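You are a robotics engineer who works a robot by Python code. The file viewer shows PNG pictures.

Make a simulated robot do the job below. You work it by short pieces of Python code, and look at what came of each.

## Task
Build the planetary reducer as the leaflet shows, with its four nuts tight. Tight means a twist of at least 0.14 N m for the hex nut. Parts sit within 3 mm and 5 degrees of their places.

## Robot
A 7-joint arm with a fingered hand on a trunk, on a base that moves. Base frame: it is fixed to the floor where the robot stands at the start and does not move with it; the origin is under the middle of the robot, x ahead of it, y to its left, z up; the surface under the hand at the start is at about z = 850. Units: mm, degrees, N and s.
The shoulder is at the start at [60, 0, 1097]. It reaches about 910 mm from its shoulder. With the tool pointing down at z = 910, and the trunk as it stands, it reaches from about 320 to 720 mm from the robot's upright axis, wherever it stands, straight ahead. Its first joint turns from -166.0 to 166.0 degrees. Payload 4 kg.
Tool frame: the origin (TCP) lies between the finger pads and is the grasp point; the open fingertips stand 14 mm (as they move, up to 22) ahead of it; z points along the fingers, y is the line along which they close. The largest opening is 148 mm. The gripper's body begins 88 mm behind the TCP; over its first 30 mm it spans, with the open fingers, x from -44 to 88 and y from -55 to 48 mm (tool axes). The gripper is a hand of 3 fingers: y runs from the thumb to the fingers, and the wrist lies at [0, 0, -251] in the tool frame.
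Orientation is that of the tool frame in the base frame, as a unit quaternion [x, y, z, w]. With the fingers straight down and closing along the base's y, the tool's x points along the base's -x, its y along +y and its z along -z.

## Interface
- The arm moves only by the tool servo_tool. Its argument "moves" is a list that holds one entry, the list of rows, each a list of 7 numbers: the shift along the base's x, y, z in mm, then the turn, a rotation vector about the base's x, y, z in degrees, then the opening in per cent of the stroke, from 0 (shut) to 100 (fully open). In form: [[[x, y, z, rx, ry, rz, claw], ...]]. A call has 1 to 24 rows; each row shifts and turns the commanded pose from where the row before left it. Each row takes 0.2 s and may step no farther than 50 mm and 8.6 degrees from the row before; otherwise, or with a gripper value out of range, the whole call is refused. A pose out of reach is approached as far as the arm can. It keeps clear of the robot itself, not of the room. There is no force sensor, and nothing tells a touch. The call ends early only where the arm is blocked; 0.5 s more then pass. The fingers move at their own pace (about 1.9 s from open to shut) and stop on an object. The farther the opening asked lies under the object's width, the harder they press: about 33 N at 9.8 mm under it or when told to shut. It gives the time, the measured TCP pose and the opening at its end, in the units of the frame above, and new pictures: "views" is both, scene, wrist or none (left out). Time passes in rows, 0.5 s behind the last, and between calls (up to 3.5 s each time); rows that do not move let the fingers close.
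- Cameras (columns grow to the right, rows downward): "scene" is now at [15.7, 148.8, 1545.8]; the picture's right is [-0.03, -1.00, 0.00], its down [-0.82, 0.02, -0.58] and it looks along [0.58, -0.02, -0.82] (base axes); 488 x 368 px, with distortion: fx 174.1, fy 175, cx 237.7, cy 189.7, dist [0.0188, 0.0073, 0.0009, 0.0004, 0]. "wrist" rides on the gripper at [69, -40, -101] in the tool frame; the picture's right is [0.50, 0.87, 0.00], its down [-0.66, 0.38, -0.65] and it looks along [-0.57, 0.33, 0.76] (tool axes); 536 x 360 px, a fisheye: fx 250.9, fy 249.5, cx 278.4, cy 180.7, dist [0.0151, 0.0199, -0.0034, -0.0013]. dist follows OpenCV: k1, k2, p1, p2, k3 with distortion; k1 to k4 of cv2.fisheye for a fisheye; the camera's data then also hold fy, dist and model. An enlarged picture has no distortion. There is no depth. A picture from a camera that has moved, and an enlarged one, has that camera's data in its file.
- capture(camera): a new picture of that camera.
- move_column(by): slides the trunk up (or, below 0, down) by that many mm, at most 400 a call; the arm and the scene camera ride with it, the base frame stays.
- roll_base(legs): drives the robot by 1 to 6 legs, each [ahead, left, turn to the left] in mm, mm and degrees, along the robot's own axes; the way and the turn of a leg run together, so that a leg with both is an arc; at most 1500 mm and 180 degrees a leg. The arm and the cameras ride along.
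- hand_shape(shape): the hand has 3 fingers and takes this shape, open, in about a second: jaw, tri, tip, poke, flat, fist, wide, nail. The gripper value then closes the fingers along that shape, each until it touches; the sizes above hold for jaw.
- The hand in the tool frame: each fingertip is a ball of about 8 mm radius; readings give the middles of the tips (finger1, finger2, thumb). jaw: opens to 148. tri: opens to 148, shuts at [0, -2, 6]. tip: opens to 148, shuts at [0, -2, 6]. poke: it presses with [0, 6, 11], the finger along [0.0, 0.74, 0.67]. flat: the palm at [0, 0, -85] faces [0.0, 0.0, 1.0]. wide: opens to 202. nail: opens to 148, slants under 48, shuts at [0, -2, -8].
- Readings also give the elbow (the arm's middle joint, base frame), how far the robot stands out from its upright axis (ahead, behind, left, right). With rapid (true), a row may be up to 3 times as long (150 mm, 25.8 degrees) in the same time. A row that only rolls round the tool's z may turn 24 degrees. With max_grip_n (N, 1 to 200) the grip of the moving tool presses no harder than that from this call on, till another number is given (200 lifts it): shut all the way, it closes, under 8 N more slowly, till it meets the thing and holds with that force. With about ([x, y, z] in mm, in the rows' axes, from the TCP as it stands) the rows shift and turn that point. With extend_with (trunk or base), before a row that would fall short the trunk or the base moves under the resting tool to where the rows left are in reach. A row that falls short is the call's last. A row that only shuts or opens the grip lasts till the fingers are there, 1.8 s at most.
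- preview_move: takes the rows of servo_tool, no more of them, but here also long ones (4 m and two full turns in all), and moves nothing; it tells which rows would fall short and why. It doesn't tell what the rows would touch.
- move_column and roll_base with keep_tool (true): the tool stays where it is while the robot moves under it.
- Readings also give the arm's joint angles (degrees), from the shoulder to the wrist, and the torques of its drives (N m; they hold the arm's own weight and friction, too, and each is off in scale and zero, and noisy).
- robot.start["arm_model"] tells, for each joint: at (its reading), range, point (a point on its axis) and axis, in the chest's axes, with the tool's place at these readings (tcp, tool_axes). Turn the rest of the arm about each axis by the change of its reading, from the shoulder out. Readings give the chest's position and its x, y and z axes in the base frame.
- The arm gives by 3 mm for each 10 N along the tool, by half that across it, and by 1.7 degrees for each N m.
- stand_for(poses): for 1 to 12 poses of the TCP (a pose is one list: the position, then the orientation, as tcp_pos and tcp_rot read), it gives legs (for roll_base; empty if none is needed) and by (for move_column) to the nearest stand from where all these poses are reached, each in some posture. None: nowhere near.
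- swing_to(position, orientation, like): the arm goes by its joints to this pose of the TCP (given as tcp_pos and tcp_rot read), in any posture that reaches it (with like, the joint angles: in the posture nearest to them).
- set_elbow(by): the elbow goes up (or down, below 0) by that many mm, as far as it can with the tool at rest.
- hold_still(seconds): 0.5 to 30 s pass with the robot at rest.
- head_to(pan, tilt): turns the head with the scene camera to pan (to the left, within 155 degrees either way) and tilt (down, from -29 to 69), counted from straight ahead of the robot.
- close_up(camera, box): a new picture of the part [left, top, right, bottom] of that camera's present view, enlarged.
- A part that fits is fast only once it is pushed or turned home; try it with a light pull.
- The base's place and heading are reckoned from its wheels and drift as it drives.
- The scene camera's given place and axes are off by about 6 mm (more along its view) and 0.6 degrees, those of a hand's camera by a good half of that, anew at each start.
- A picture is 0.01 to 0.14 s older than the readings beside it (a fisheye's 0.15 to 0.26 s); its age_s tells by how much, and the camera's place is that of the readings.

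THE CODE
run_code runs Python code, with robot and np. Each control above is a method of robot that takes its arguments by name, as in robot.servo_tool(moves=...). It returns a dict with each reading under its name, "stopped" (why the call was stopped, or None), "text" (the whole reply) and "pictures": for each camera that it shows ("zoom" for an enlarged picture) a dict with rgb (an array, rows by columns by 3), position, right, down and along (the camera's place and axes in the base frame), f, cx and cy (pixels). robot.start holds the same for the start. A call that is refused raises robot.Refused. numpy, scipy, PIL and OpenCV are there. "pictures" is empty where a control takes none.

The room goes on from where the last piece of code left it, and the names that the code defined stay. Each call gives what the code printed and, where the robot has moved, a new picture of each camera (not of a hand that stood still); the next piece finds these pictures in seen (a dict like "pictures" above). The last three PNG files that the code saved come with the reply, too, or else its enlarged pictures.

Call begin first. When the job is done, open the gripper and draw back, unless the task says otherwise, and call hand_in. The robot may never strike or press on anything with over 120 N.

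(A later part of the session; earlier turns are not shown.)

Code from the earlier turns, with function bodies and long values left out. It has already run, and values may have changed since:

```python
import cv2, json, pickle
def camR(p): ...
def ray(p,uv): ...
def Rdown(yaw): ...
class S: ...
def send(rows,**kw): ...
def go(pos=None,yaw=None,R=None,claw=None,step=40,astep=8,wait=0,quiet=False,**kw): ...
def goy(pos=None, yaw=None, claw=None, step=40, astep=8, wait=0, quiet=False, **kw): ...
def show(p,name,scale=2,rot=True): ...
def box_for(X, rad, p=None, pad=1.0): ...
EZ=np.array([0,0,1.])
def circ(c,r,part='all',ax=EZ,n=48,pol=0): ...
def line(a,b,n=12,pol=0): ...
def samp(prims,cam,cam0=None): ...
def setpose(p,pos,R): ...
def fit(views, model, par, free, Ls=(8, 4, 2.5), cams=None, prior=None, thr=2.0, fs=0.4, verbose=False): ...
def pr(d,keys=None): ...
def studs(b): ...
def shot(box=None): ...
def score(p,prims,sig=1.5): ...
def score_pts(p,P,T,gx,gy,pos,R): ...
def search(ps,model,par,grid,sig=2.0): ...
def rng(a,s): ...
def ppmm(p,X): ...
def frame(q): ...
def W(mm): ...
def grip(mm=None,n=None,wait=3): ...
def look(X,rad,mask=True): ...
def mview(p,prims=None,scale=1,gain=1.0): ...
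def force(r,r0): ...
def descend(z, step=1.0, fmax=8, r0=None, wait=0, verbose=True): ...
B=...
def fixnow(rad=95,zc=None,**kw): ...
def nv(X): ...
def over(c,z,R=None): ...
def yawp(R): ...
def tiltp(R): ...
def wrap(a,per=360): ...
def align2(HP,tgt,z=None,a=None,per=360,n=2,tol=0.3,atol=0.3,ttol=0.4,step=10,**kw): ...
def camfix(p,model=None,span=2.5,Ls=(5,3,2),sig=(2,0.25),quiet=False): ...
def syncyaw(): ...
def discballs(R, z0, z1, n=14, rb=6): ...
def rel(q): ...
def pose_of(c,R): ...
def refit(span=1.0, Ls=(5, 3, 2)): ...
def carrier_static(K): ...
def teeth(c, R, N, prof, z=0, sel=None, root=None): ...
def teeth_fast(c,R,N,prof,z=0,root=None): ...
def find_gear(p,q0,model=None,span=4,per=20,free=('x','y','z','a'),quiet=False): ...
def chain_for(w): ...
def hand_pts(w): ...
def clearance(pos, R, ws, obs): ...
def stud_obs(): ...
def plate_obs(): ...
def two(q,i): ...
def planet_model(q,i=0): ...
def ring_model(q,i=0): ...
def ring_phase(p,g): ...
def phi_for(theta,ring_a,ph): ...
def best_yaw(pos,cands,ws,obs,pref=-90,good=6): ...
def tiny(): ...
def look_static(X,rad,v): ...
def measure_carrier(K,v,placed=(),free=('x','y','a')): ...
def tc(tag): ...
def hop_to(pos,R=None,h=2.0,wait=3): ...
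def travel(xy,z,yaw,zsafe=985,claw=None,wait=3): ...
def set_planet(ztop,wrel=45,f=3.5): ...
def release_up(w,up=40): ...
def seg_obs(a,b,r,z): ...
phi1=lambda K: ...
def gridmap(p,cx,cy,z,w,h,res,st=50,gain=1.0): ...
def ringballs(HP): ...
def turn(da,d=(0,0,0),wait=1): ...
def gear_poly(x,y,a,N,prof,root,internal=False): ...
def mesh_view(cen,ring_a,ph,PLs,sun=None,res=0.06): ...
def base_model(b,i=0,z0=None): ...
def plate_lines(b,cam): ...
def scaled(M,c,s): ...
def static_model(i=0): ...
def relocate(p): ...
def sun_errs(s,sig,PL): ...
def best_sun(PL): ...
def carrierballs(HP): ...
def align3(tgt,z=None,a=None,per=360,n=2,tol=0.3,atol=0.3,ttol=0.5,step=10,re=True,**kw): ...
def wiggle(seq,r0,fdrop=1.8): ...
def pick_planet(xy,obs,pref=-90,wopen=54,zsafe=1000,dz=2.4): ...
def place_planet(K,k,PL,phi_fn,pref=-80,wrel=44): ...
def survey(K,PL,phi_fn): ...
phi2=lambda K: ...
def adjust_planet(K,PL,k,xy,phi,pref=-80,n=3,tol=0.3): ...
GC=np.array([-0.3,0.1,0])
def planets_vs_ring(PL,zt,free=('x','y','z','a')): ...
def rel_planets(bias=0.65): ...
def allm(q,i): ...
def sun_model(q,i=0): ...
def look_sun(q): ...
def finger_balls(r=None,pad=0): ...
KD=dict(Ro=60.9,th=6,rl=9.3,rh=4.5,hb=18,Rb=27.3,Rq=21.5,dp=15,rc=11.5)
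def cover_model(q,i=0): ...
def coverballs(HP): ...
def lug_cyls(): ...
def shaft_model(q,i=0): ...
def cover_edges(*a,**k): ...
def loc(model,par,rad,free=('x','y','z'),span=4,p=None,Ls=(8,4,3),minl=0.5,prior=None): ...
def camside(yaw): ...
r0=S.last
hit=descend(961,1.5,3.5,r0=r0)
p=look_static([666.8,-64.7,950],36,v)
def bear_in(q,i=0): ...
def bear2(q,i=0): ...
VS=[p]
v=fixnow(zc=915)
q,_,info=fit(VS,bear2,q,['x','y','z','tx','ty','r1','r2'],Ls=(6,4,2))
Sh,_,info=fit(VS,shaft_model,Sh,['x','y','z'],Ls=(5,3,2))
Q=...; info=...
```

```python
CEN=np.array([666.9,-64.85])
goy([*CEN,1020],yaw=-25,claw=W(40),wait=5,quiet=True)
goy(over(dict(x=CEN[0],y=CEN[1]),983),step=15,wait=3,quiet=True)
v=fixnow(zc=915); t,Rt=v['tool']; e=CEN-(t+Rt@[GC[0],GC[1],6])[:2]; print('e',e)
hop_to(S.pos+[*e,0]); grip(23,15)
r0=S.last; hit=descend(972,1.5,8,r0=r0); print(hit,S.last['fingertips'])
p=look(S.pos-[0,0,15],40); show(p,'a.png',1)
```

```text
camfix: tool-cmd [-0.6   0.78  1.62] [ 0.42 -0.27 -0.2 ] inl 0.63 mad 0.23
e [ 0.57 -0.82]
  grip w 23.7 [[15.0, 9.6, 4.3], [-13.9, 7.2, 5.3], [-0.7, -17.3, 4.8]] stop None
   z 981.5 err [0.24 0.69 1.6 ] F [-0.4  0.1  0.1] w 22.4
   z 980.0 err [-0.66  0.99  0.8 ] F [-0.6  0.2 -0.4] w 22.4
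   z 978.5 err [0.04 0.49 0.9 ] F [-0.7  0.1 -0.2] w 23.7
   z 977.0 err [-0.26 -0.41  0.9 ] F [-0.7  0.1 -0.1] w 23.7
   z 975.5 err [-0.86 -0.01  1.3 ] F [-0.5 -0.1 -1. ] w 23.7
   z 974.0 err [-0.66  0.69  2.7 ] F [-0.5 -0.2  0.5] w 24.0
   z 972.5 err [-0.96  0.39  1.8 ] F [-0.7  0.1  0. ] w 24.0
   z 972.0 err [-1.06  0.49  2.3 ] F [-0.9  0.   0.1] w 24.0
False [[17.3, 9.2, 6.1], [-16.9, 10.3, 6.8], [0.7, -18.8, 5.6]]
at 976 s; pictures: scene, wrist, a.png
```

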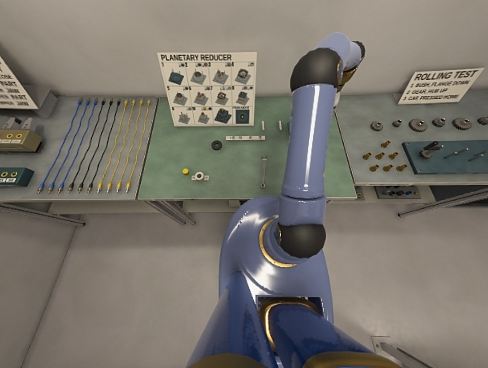

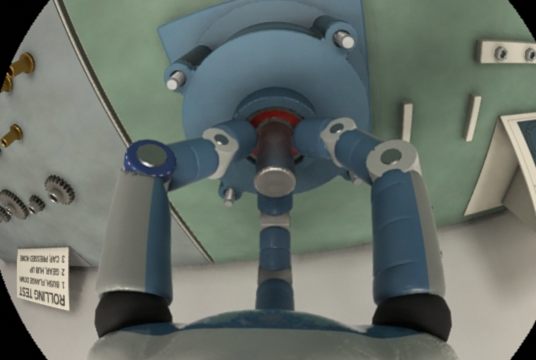

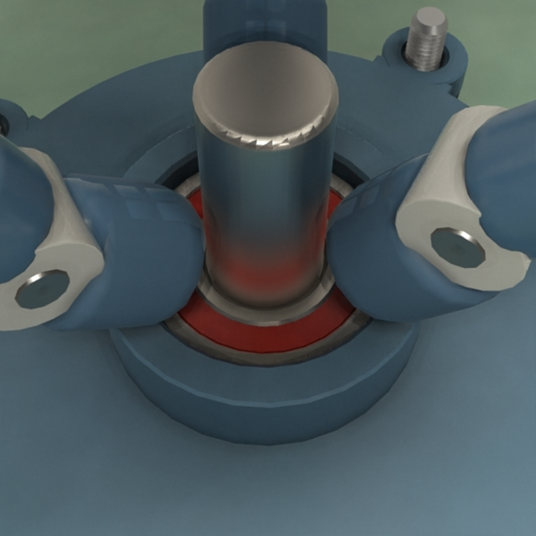

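```python
grip(45); goy([*CEN,1010],step=15,quiet=True)
VS=[]
for y in (-12,-120):
    r=goy([*(CEN-10*camside(y)),1015],yaw=y,claw=100,wait=6,quiet=True); v=fixnow(zc=915); VS.append(look_static([*CEN,955],34,v))
def bear3(q,i=0):
    c,R=frame(q); ax=R[:,2]; C=lambda z:c+z*ax
    return [circ(C(-0.1),17.47,(-130,130),n=50,ax=ax),circ(C(-0.2),12.84,(-105,105),n=36,ax=ax)]
q=dict(x=667,y=-64.8,z=947.5,tx=0,ty=0)
q=search(VS,bear3,q,dict(z=rng(4,0.5),x=rng(1,0.5),y=rng(1,0.5)),2.)
q,_,info=fit(VS,bear3,q,['x','y','z','tx','ty'],Ls=(6,4,2)); pr(q); print(info['inl'],info['mad'])
Sh,_,info=fit(VS,shaft_model,Sh,['x','y','z'],Ls=(5,3,2)); pr(Sh)
show(mview(VS[0],bear3(q),gain=1.3),'a.png',1); show(mview(VS[1],bear3(q),gain=1.3),'b.png',1)
```

```text
grip w 45.9 [[27.2, 14.5, 6.1], [-26.5, 14.8, 6.1], [0.8, -29.3, 5.8]] stop None
  camfix: tool-cmd [-0.09  0.11  1.66] [ 0.41 -0.07 -0.03] inl 0.75 mad 0.21
  camfix: tool-cmd [-0.54  0.51  1.63] [-0.38 -0.3  -0.08] inl 0.71 mad 0.30
{'x': 667.06, 'y': -64.96, 'z': 947.1, 'tx': -1.33, 'ty': -1.84}
[0.7674418604651163, 0.7906976744186046] [0.5043248676050742, 0.46781681961397914]
{'x': 666.72, 'y': -65.14, 'z': 989.29}
at 984 s; pictures: scene, wrist, a.png, b.png
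```

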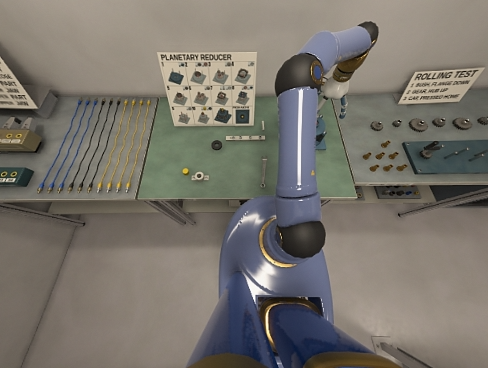

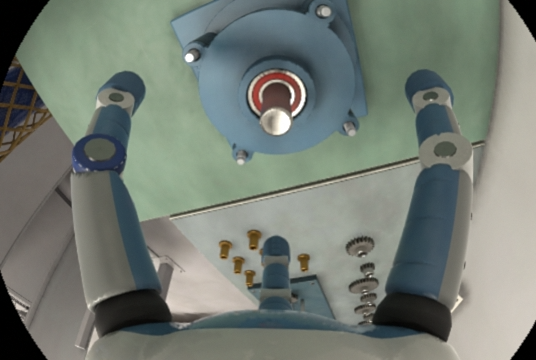

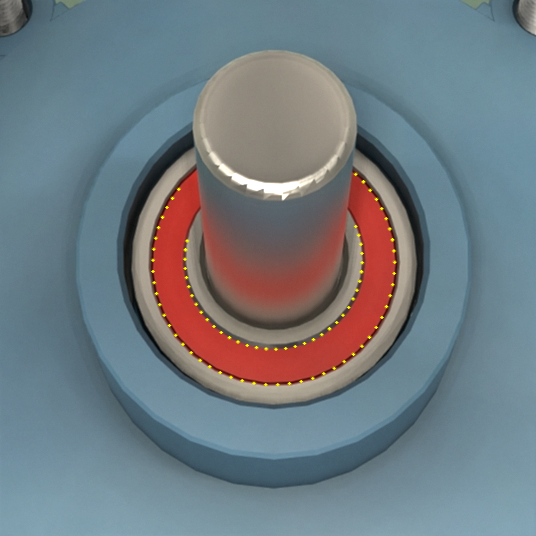

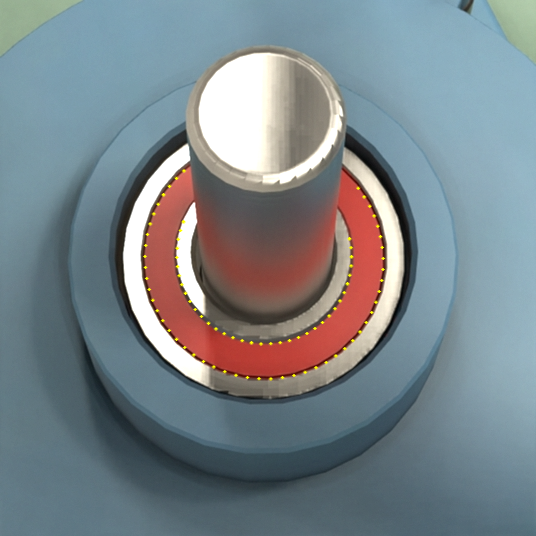

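```python
SHAFT=np.array([666.7,-65.0])
goy([S.pos[0],S.pos[1],1035],quiet=True); goy([590,150,1035],yaw=-12,claw=W(110),quiet=True)
r=goy([582,190,925],step=25,wait=4); print(r['joint angles'])
pa=look([575,201,863],95); pb=look([591,152,863],16); pc=look([575,201,863],16)
show(pa,'a.png',1); show(pb,'b.png',1); show(pc,'c.png',1)
```

```text
t=990 cmd [582. 190. 925.] yaw -12.0 | err [-1.5   0.55  2.1 ] [ 0.42 -0.39 -0.06] | w 109.5 | stop None
[-31.3, 50.2, -36.3, 87.6, 35.0, 53.4, -76.6]
at 990 s; pictures: scene, wrist, a.png, b.png, c.png
```

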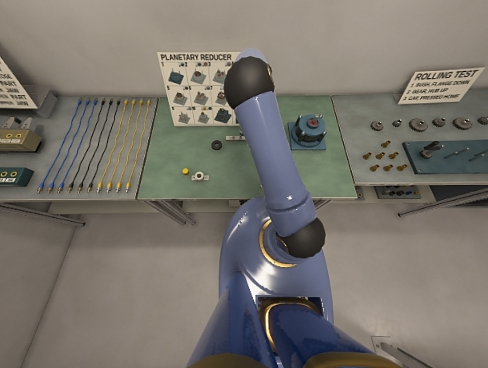

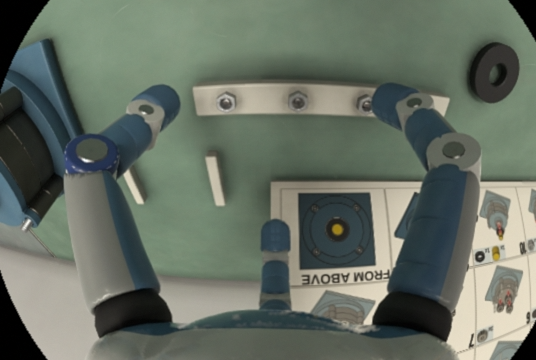

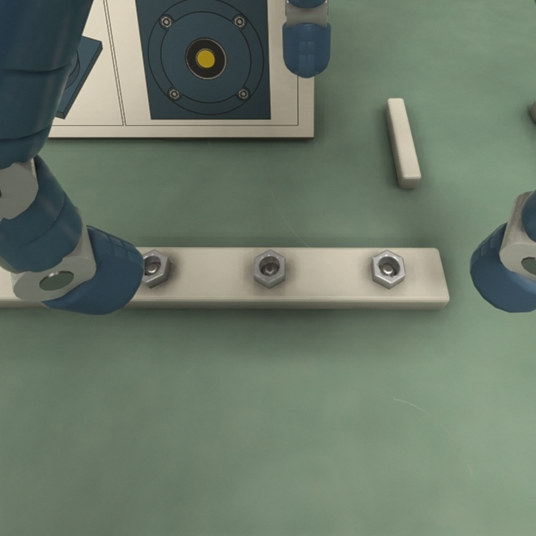

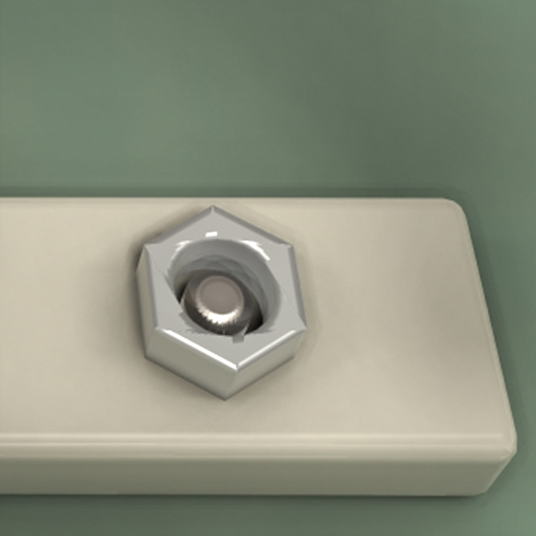

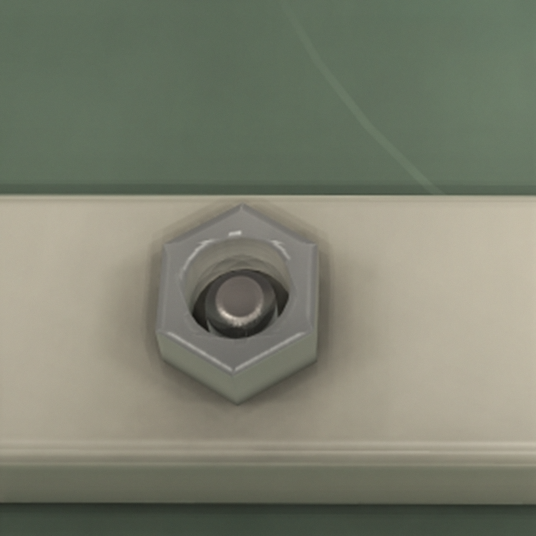

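```python
ND=dict(s=13.0,h=6.5,rb=4.6)
def nut_model(q,i=0,cam=None):
    c,R=frame(q); d=dict(ND); d.update({k:q[k] for k in ND if k in q}); Rc=d['s']/np.sqrt(3); ax=R[:,2]
    cam=S.camn[i] if cam is None else cam
    V=[c+R@[Rc*np.cos(np.radians(60*k)),Rc*np.sin(np.radians(60*k)),0] for k in range(6)]
    out=[]; 
    for k in range(6):
        a,b=V[k],V[(k+1)%6]; n=(a+b)/2-c; a,b=a+0.15*(b-a),b-0.15*(b-a)
        vis=S.visn[i][k]
        out.append(line(a-0.15*ax,b-0.15*ax,n=7))
        if vis and not q.get('nobot',0): out.append(line(a-(d['h']-0.15)*ax,b-(d['h']-0.15)*ax,n=7))
    out.append(circ(c-0.1*ax,d['rb'],n=24,ax=ax))
    return out
def setcams(ps,q):
    S.camn=[np.asarray(p['position'],float) for p in ps]; S.visn=[]
    for cam in S.camn:
        d=cam-[q['x'],q['y'],q['z']]; d/=np.linalg.norm(d)
        S.visn.append([float(d[:2]@[np.cos(np.radians(q['a']+30+60*k)),np.sin(np.radians(q['a']+30+60*k))])>0.15 for k in range(6)])
def find_nut(p,q,span=4,aspan=30,free=('x','y','a'),zs=(0,),Ls=(6,4,2.5),quiet=False):
    k=ppmm(p,[q['x'],q['y'],q['z']]); st=max(span/8,0.25); best=(-1,None)
    for da in rng(aspan,7.5) if aspan else [0]:
        q1=dict(q,a=q['a']+da); setcams([p],q1); P,T,I=samp(nut_model(q1),S.camn[0]); sig=round(max(1.5,st*k*0.6),1); score(p,nut_model(q1),sig); gx,gy=p['_g%.1f'%sig]
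        for dz in zs:
          for dx in rng(span,st):
            for dy in rng(span,st):
                s=score_pts(p,P+[dx,dy,dz],T,gx,gy,S.camn[0],camR(p))
                if s>best[0]: best=(s,dict(q1,x=q['x']+dx,y=q['y']+dy,z=q['z']+dz))
    q=best[1]; setcams([p],q); q,_,info=fit([p],nut_model,q,list(free),Ls=Ls); q['inl']=info['inl'][0]; S.p=p
    if not quiet: print('  nut',{k:round(float(q[k]),2) for k in free},'inl %.2f mad %.2f'%(info['inl'][0],info['mad'][0]))
    return q
n1=find_nut(pb,dict(x=591,y=152,z=865,a=15),span=6); n2=find_nut(pc,dict(x=575,y=201,z=865,a=15),span=6)
VS=[]
for y in (-12,-132):
    r=goy([n1['x'],n1['y'],893],yaw=y,claw=W(70),step=20,wait=5,quiet=True); p=look([n1['x'],n1['y'],863],13); VS.append(p)
    n=find_nut(p,n1,span=3,aspan=7.5)
setcams(VS,n)
q,VV,info=fit(VS,nut_model,dict(n,**ND),['x','y','z','a','s','h','rb'],Ls=(10,6,3),cams=(0.7,0.1)); pr(q); print(info['inl'],info['mad'],info['sd'])
show(mview(VV[0],nut_model(q,0)),'a.png',1); show(mview(VV[1],nut_model(q,1)),'b.png',1)
```

```text
nut {'x': 585.36, 'y': 154.34, 'a': 18.0} inl 0.47 mad 0.86
  nut {'x': 570.3, 'y': 202.42, 'a': 23.5} inl 0.46 mad 0.97
  nut {'x': 585.79, 'y': 155.28, 'a': 17.39} inl 0.50 mad 0.89
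  nut {'x': 584.6, 'y': 154.51, 'a': 17.98} inl 0.57 mad 0.83
{'x': 584.22, 'y': 154.64, 'z': 866.21, 'a': 17.44, 'inl': 0.57, 's': 12.7, 'h': 8.04, 'rb': 4.62}
[0.4125, 0.525] [1.032599327477258, 0.6348087435729991] {'x': np.float64(0.565), 'y': np.float64(0.563), 'z': np.float64(1.17), 'a': np.float64(0.239), 's': np.float64(0.101), 'h': np.float64(0.087), 'rb': np.float64(0.039)}
at 996 s; pictures: scene, wrist, a.png, b.png
```

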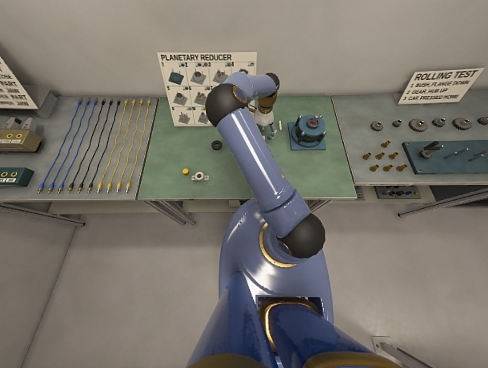

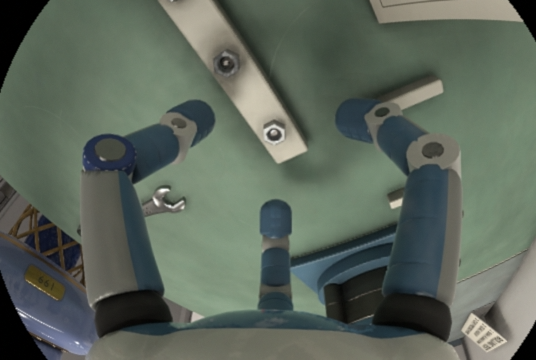

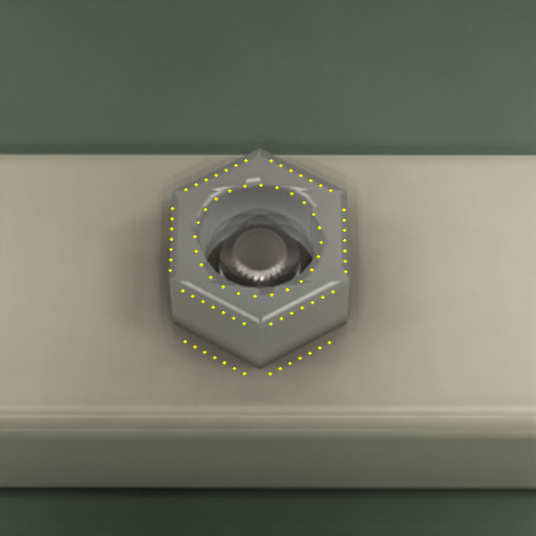

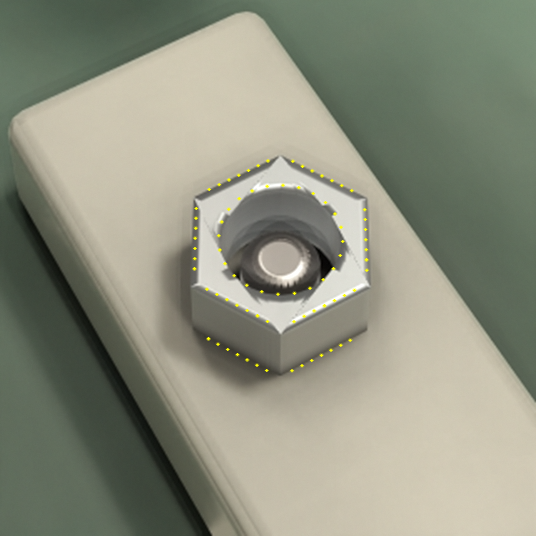

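```python
ND.update(s=12.8,h=6.5,rb=4.55)
ST=studs(B); obsR=[(SHAFT[0],SHAFT[1],9.7,991),(667.1,-64.8,27.8,951.2)]
for z in (959,950.5):
    print(z,[(d,clearance([*ST[1],z],Rdown(152.55-120-30+d),[13,26],obsR)[0]) for d in (0,30,35,40,45,60)])
y=n['a']-60
r=goy(over(dict(x=585.2,y=154.8),890,Rdown(y)),yaw=y,claw=W(27),wait=5,quiet=True)
p=look([585.2,154.8,863],13); n1=find_nut(p,dict(x=585.2,y=154.8,z=865.5,a=17.5),span=3,aspan=7.5,free=('x','y','a'))
show(mview(p,nut_model(n1)),'a.png',1)
goy(over(n1,878),step=6,wait=3,quiet=True); r0=S.last
p=look([585.2,154.8,863],13); n1=find_nut(p,n1,span=1.5,aspan=0,free=('x','y','a'))
show(mview(p,nut_model(n1)),'b.png',1)
hit=descend(870,1,2.5,r0=r0,wait=1); print(hit,S.last['fingertips'])
p=look([585.2,154.8,863],22); show(p,'c.png',1)
```

```text
959 [(0, 23.3), (30, 11.0), (35, 9.5), (40, 5.8), (45, 2.2), (60, -3.1)]
950.5 [(0, 21.9), (30, 6.5), (35, 4.6), (40, 3.0), (45, -0.9), (60, -8.6)]
  nut {'x': 585.69, 'y': 154.46, 'a': 17.61} inl 0.43 mad 0.89
  nut {'x': 585.52, 'y': 155.35, 'a': 17.86} inl 0.56 mad 0.49
   z 877.0 err [-1.3   1.56  1.7 ] F [-0.1  0.1  0.7] w 26.4
   z 876.0 err [-0.9   2.36  1.4 ] F [0.2 0.2 0.4] w 26.4
   z 875.0 err [-0.9   2.56  2.1 ] F [-0.3  0.5  3.2] w 26.5
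True [[18.4, 11.5, 6.7], [-18.5, 10.7, 5.9], [-0.6, -21.5, 5.6]]
at 1002 s; pictures: scene, wrist, a.png, b.png, c.png
```

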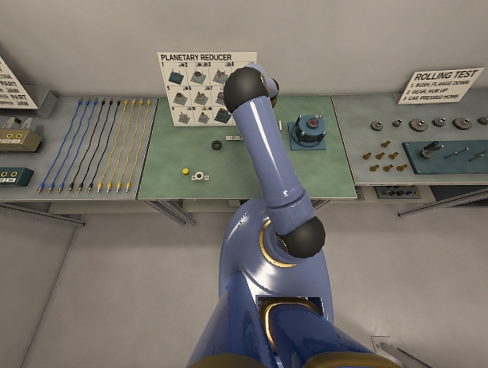

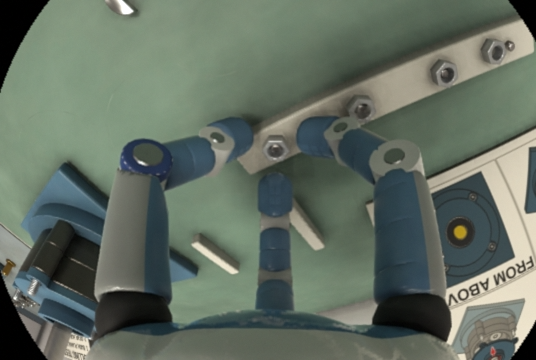

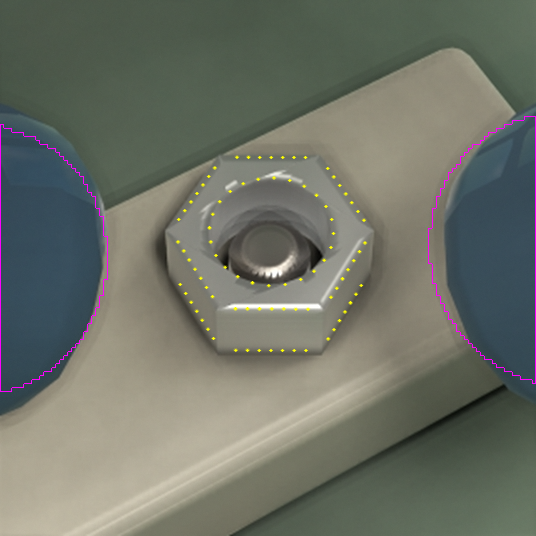

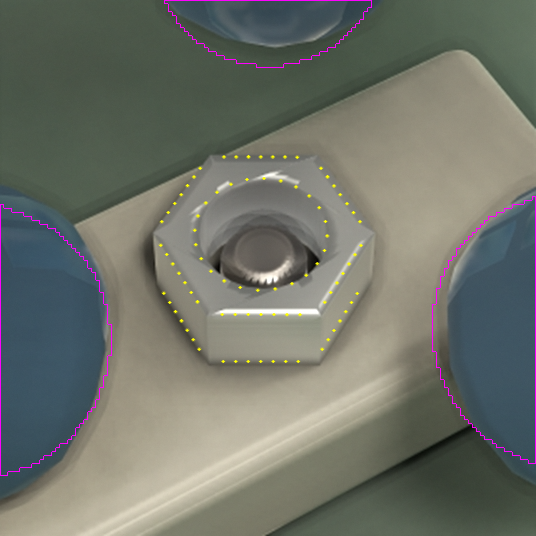

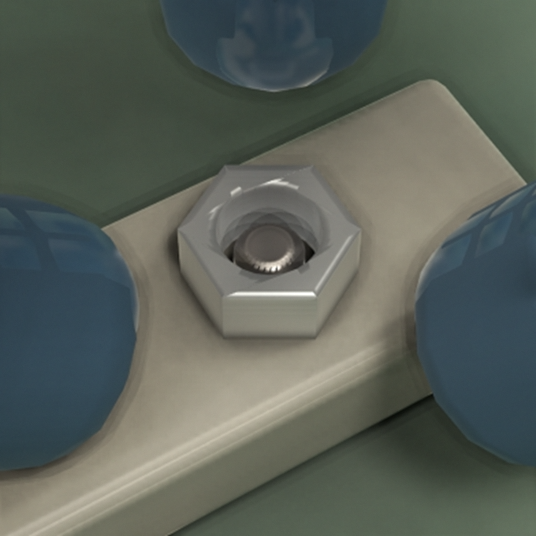

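```python
ND.update(s=13.0,h=6.5,rb=4.6)
go(S.pos+[0,0,2],wait=3,quiet=True)
p=look([585.2,154.8,864],13); n1=find_nut(p,dict(n1,z=867.2),span=2,aspan=0,free=('x','y','a'))
n1z=find_nut(p,n1,span=0.25,aspan=0,free=('x','y','z','a'))
show(mview(p,nut_model(n1)),'a.png',1)
hop_to(over(n1,876.0)); r0=S.last
grip(None,8); print(force(S.last,r0))
p=look(S.pos-[0,0,9],22); show(p,'b.png',1)
go(S.pos+[0,0,8],step=4,quiet=True); r=go(S.pos+[0,0,24],step=8,wait=3)
p=look(S.pos-[0,0,9],16); show(p,'c.png',1)
```

```text
nut {'x': 584.94, 'y': 154.53, 'a': 17.95} inl 0.47 mad 0.89
  nut {'x': 584.99, 'y': 154.51, 'z': 867.12, 'a': 17.9} inl 0.46 mad 0.94
  grip w 9.7 [[7.3, 3.6, 3.7], [-8.4, 5.1, 4.1], [-0.8, -6.9, 4.1]] stop None
[0.75 0.65 3.83]
t=1008 cmd [584.65 154.66 908.  ] yaw -42.0 | err [-0.14  1.    1.2 ] [ 0.05 -0.51  0.08] | w 0.1 | stop None
at 1009 s; pictures: scene, wrist, a.png, b.png, c.png
```

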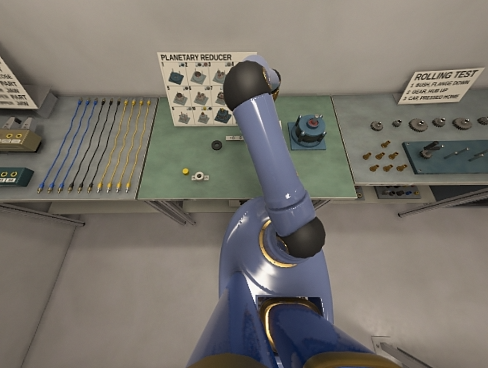

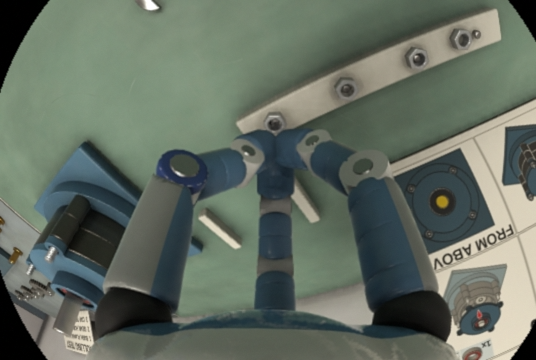

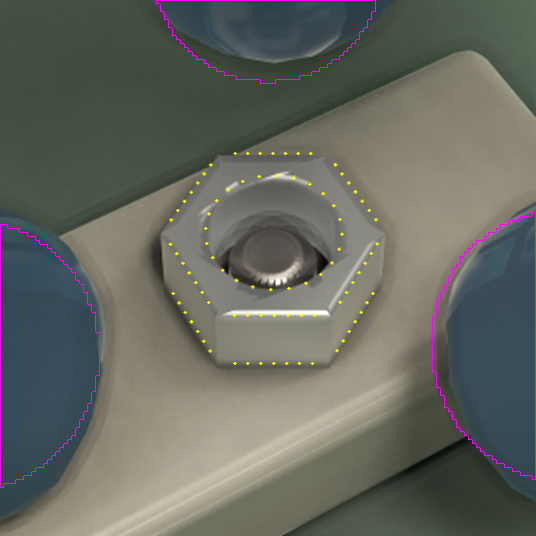

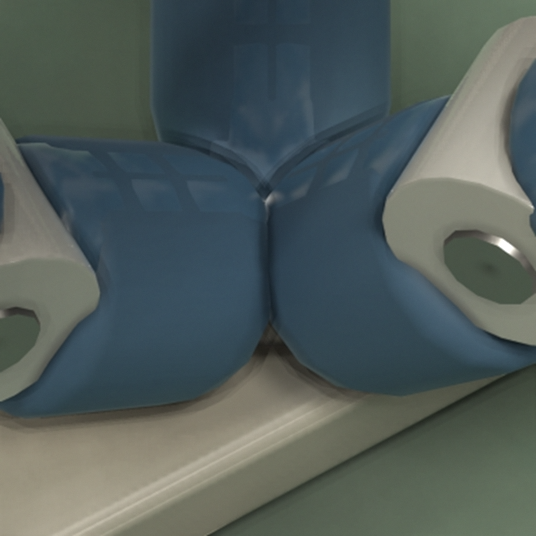

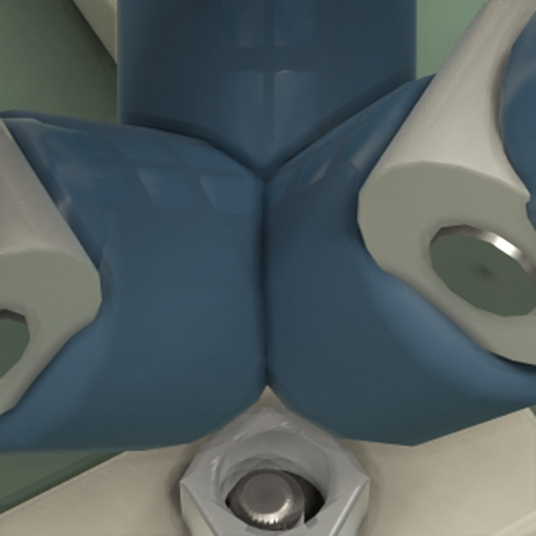

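```python
go(S.pos+[0,0,30],claw=W(40),wait=1,quiet=True)
r=robot.hand_shape(shape='nail'); S.last=r; print(r['text'])
ims=[]
for w in (48,30,23,13,0):
    S.claw=W(w); r=send([[0]*6+[W(w)]]*5,max_grip_n=8); print(w,r['gripper_width'],r['fingertips'])
    if w in(23,13): ims.append(shot(box_for(S.pos,50)))
show(ims[0],'a.png',1); show(ims[1],'b.png',1)
```

```text
clock: 1010.3
tcp_pos: [582.4, 157.8, 937.2]
tcp_rot: [0.358, 0.934, 0.002, 0.004]
gripper_width: 140.5
shape: nail
fingertips: [[69.8, 40.3, 5.9], [-70.1, 40.4, 5.2], [-0.6, -81.9, 6.4]]
joint angles: [-33.2, 50.4, -44.3, 90.8, 40.9, 55.4, -54.7]
joint torques: [0.16, -16.27, -4.5, -4.43, 0.11, 0.03, 0.04]
elbow: [294.8, 166.1, 1345.4]
trunk travel left (down, up): [-587.0, 3.0]
robot x, y, heading: [44.4, -54.5, 17.8]
stands out: [658.0, 341.0, 329.0, 309.0]
chest position: [44.8, -49.7, 1152.1]
chest axes: [[0.9523, 0.3051, -0.0001], [-0.3051, 0.9523, -0.0001], [0.0001, 0.0001, 1.0]]
head pan, tilt: [0.0, 68.7]
48 48.5 [[27.9, 15.1, -8.1], [-27.2, 16.3, -7.8], [-0.1, -32.2, -7.7]]
30 30.6 [[19.8, 11.3, -9.1], [-20.2, 12.4, -8.8], [0.1, -23.6, -8.5]]
23 23.0 [[17.0, 9.8, -7.8], [-16.5, 8.8, -8.2], [0.0, -19.9, -8.2]]
13 12.9 [[12.3, 7.6, -7.9], [-12.1, 7.2, -7.3], [-0.8, -13.8, -8.9]]
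0 0.0 [[6.1, 4.1, -7.4], [-6.6, 4.4, -8.1], [-0.2, -5.8, -8.6]]
at 1020 s; pictures: scene, wrist, a.png, b.png
```

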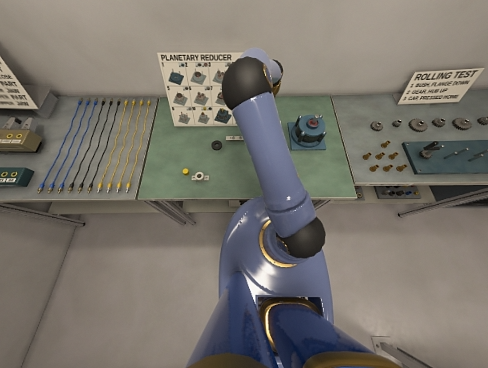

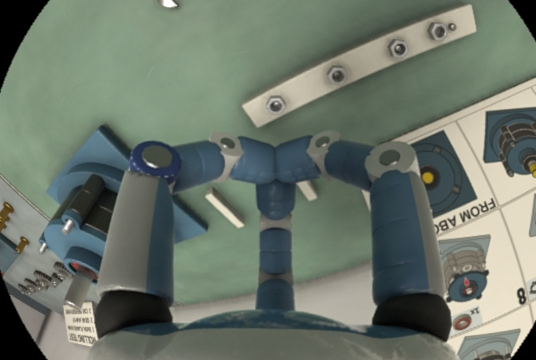

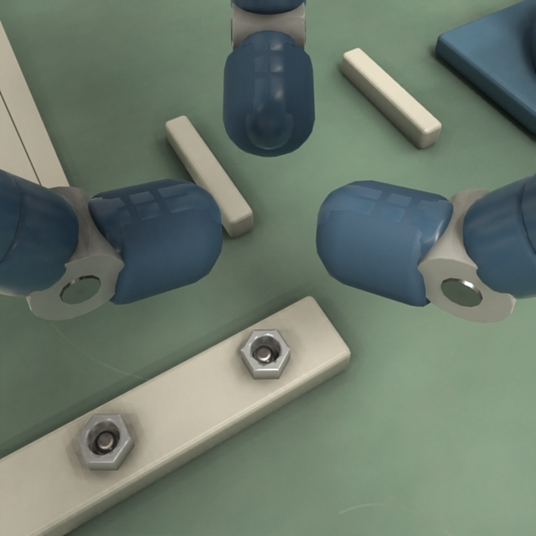

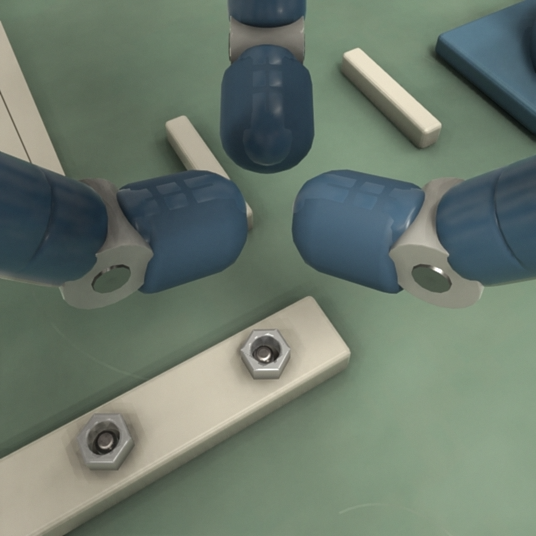

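```python
grip(23,5); goy(over(n1,880),step=20,wait=3,quiet=True)
p=look([585,154.6,864],13,mask=False); n1=find_nut(p,dict(n1,z=867.2),span=2,aspan=0,free=('x','y','a'))
goy(over(n1,868),step=6,wait=3,quiet=True); r0=S.last
p=look([585,154.6,864],13,mask=False); n1=find_nut(p,dict(n1,z=867.2),span=2,aspan=0,free=('x','y','a'))
show(mview(p,nut_model(n1)),'a.png',1)
hit=descend(858,1,2.5,r0=r0,wait=1); print(hit,S.last['fingertips'])
p=look([585,154.6,864],25,mask=False); show(p,'b.png',1)
```

```text
grip w 21.8 [[17.1, 10.1, -8.2], [-15.6, 10.0, -8.5], [-0.3, -18.3, -7.3]] stop None
  nut {'x': 585.27, 'y': 154.23, 'a': 18.58} inl 0.53 mad 0.69
  nut {'x': 584.67, 'y': 153.91, 'a': 18.9} inl 0.59 mad 0.58
   z 867.0 err [-0.98  1.5   0.8 ] F [-0.3  0.   0.2] w 21.8
   z 866.0 err [-1.38  0.8   0.5 ] F [-0.  -0.  -0.5] w 21.8
   z 865.0 err [-1.18  0.9   1.3 ] F [-0.2  0.   0.7] w 21.8
   z 864.0 err [-0.18  0.7   0.1 ] F [-0.5 -0.1  0.9] w 21.8
   z 863.0 err [0.02 0.9  0.8 ] F [-0.2 -0.1  0.3] w 21.8
   z 862.0 err [-0.28  1.8   1.8 ] F [-0.2 -0.   0.1] w 21.8
   z 861.0 err [-0.68  0.3   1.7 ] F [-0.2 -0.1  0.1] w 21.9
   z 860.0 err [-0.78  0.2   2.2 ] F [-0.8 -0.4  2.1] w 22.2
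   z 859.0 err [-0.48  1.4   2.  ] F [-0.5 -0.1  3.6] w 23.7
True [[16.9, 8.8, -8.8], [-16.9, 8.7, -7.6], [-0.2, -19.8, -9.1]]
at 1030 s; pictures: scene, wrist, a.png, b.png
```

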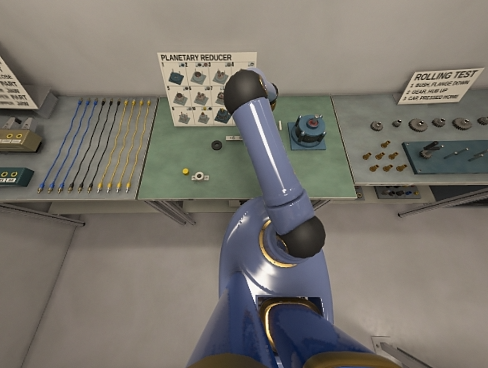

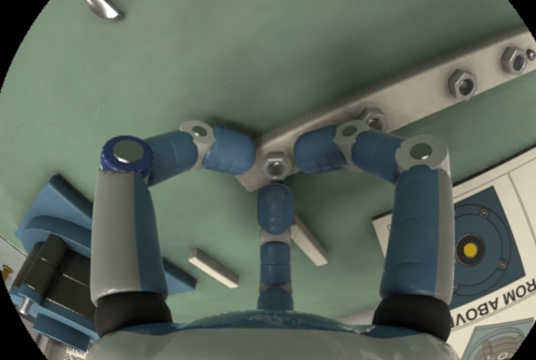

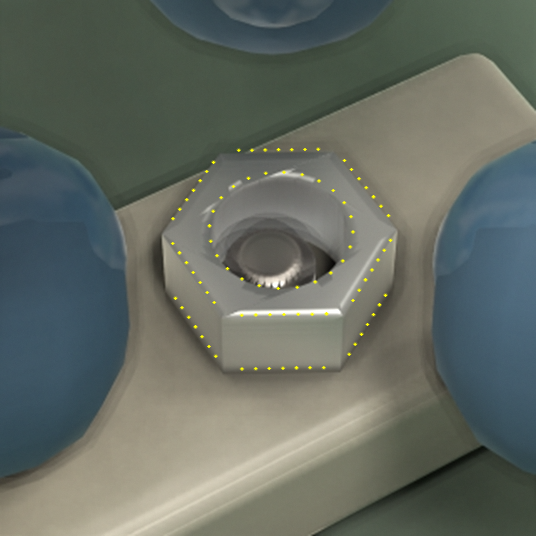

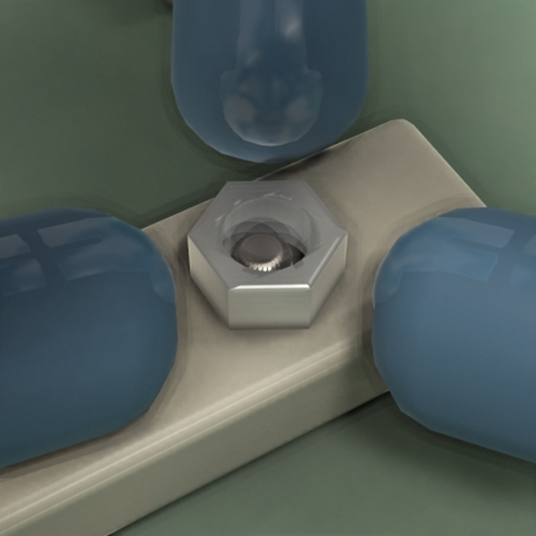

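```python
go(S.pos+[0,0,0.8],wait=1,quiet=True)
grip(None,5,wait=5); print(force(S.last,r0))
p=look([585,154.6,864],25,mask=False); show(p,'a.png',1)
go(S.pos+[0,0,8],step=8,quiet=True); r=go(S.pos+[0,0,16],step=8,wait=3); print(r['fingertips'])
p=look(S.pos+[0,0,4],25,mask=False); show(p,'b.png',1)
```

```text
grip w 11.1 [[10.7, 6.0, -8.6], [-11.4, 5.7, -8.5], [0.2, -11.9, -9.3]] stop None
[-0.05  0.31  1.05]
t=1033 cmd [584.98 154.35 883.8 ] yaw -42.0 | err [-0.48  1.4   1.4 ] [ 0.16 -0.55  0.08] | w 9.7 | stop None
[[10.7, 6.0, -8.6], [-11.4, 5.7, -8.5], [0.2, -11.9, -9.3]]
at 1033 s; pictures: scene, wrist, a.png, b.png
```

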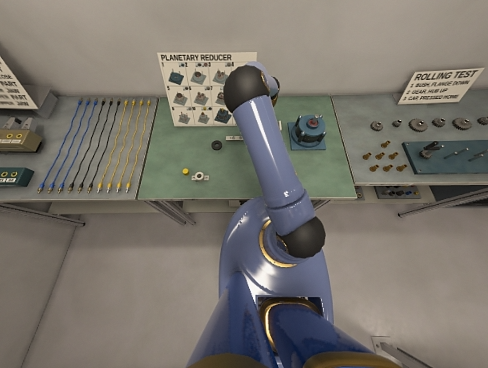

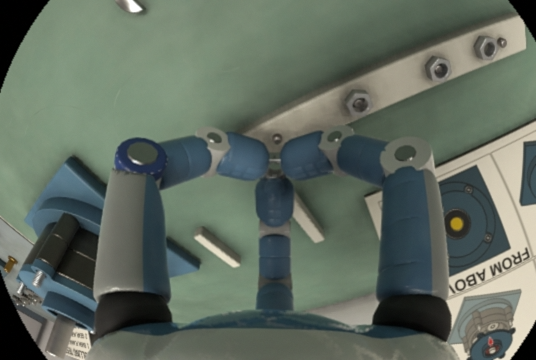

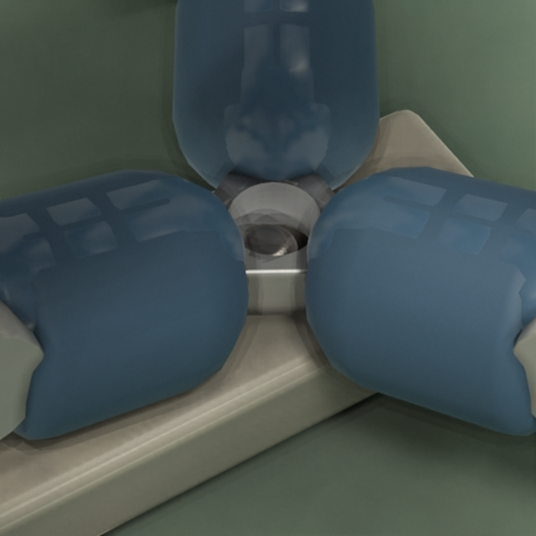

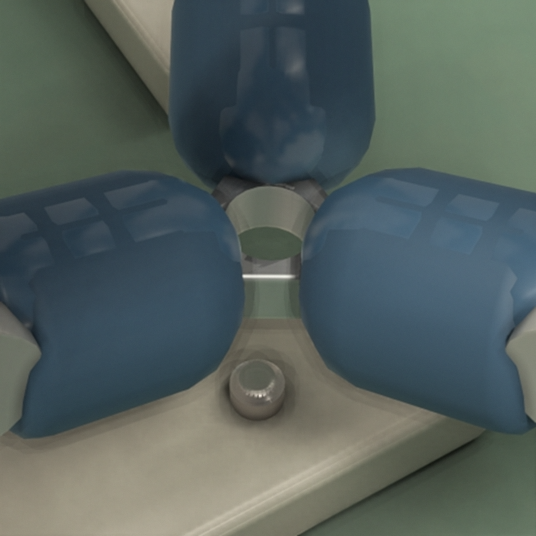

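```python
def bluemask(p,dil=7):
    im=cv2.GaussianBlur(np.asarray(p['rgb']).astype(np.float32),(0,0),2); m=(im[...,2]>im[...,0]*1.22+3)
    m=cv2.morphologyEx(m.astype(np.uint8),cv2.MORPH_OPEN,np.ones((7,7),np.uint8)); p['mask']=cv2.dilate(m,np.ones((dil*2+1,)*2,np.uint8))>0; return p
def nut_held(q,i=0):
    c,R=frame(q); ax=R[:,2]; m=nut_model(q,i)
    return m+[circ(c-6.3*ax,ND.get('ri',4.25),(130,230),n=14,ax=ax)]
p=bluemask(look(S.pos+[0,0,4],11,mask=False))
q=dict(x=S.pos[0],y=S.pos[1],z=S.pos[2]+6.3,a=S.yaw,tx=0,ty=0); setcams([p],q)
show(mview(p,nut_held(q),gain=1.4),'a.png',1)
q2=search(p,nut_held,q,dict(x=rng(1.2,.3),y=rng(1.2,.3),z=rng(2,.5)),3.)
q2,_,info=fit([p],nut_held,q2,['x','y','z'],Ls=(8,5,3)); pr(q2); print(info['inl'],info['mad'],info['sd'],S.pos)
show(mview(p,nut_held(q2),gain=1.4),'b.png',1)
```

```text
{'x': 587.1, 'y': 153.87, 'z': 887.64, 'a': -42.02, 'tx': 0.0, 'ty': 0.0}
[0.19801980198019803] [0.5613407884035544] {'x': np.float64(0.188), 'y': np.float64(0.062), 'z': np.float64(0.258)} [584.98 154.35 883.8 ]
at 1033 s; pictures: a.png, b.png
```

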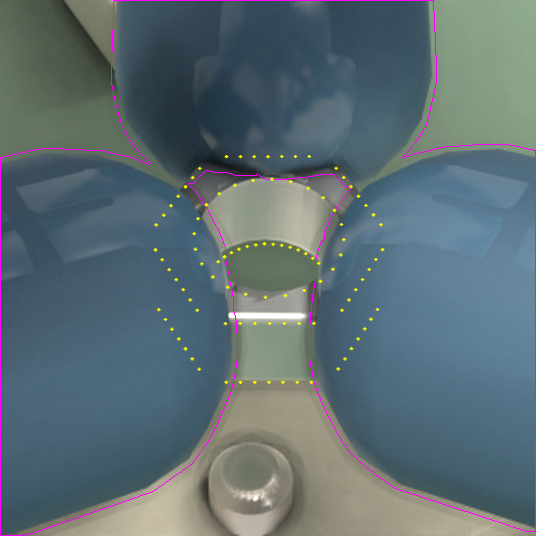

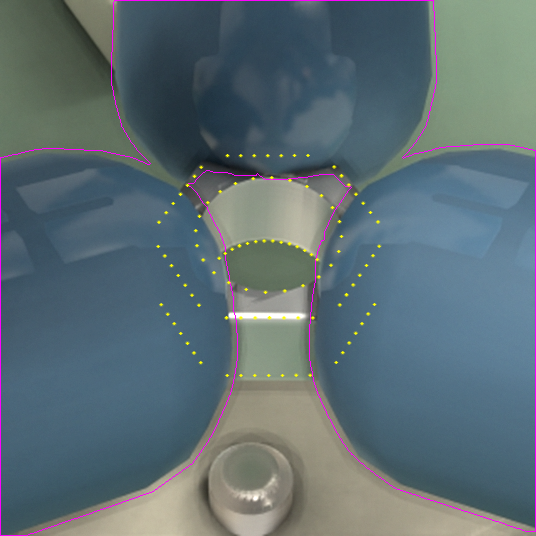

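```python
pf=shot([190,100,360,330]); pl=shot([90,90,290,230])
print(np.asarray(pf['rgb']).shape,np.asarray(pl['rgb']).shape)
def grid(p,name,sc=2):
    im=cv2.resize(np.asarray(p['rgb']).astype(np.uint8),None,fx=sc,fy=sc,interpolation=cv2.INTER_CUBIC); im=np.clip(im*1.3,0,255).astype(np.uint8)
    H,Wd=np.asarray(p['rgb']).shape[:2]
    for x in range(0,Wd,50): cv2.line(im,(x*sc,0),(x*sc,8),(255,255,0),1); cv2.putText(im,str(x),(x*sc+2,20),0,0.4,(255,255,0))
    for y in range(0,H,50): cv2.line(im,(0,y*sc),(8,y*sc),(255,255,0),1); cv2.putText(im,str(y),(10,y*sc+4),0,0.4,(255,255,0))
    from PIL import Image; Image.fromarray(im).save(name)
grid(pf,'a.png'); grid(pl,'b.png')
```

```text
(536, 536, 3) (536, 536, 3)
at 1033 s; pictures: a.png, b.png
```

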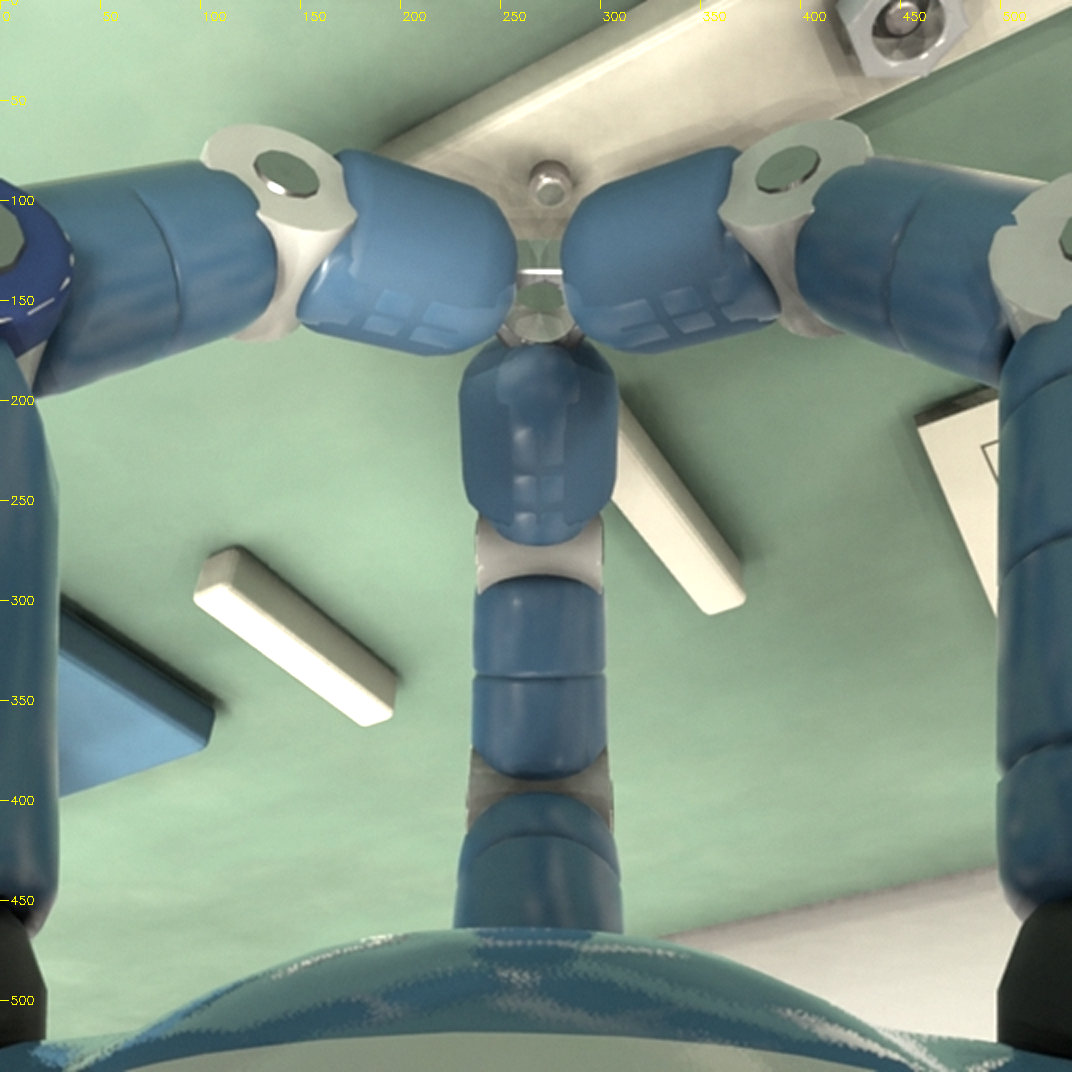

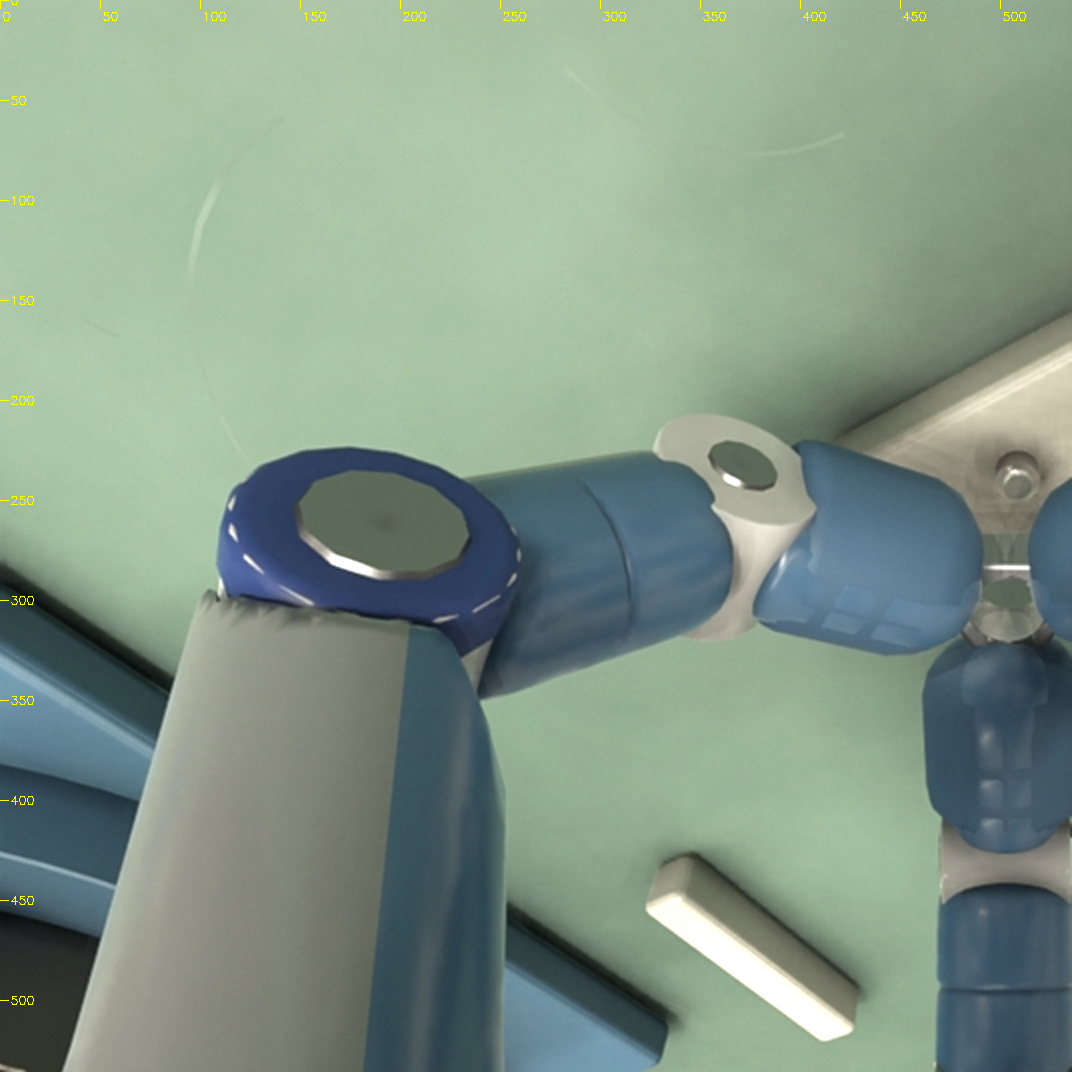

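```python
def tray(p,uv):
    pc=setpose(p,S.ct,S.cR); return ray(pc,np.array([uv],float))[0]
def onplane(p,uv,az,off):
    e=np.array([np.cos(np.radians(az)),np.sin(np.radians(az)),0]); n=np.cross(EZ,e); d=tray(p,uv); t=(off-S.ct@n)/(d@n); X=S.ct+t*d; return np.array([X@e,X[2]])
print(S.ct)
# widths from the far finger
for nm,(u0,u1,vv) in dict(pad=(459/2,618/2,420/2),dj=(474/2,604/2,560/2),mid=(472/2,606/2,660/2),mj=(467/2,612/2,810/2),prox=(455/2,622/2,920/2)).items():
    a=tray(pf,(u0,vv));b=tray(pf,(u1,vv)); print(nm,np.linalg.norm(a-b))
for off in (9,10,11,12):
    print(off,'distal pin',onplane(pl,(743/2,464/2),270,off),onplane(pf,(787/2,168/2),150,-off)[:],'mid pin',onplane(pl,(384/2,522/2),270,off+3))
```

```text
[  66.4   -36.55 -103.  ]
pad 0.15569126094757124
dj 0.12515559363109285
mid 0.1260356096108089
mj 0.12993041683691545
prox 0.14322196681624377
9 distal pin [ 33.63 -15.42] [-59.28 -74.51] mid pin [ 53.54 -44.3 ]
10 distal pin [ 33.68 -16.95] [-57.06 -70.68] mid pin [ 53.23 -45.38]
11 distal pin [ 33.74 -18.47] [-54.85 -66.86] mid pin [ 52.92 -46.46]
12 distal pin [ 33.79 -20.  ] [-52.63 -63.04] mid pin [ 52.61 -47.54]
at 1033 s; pictures: none, as the robot has not moved
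```

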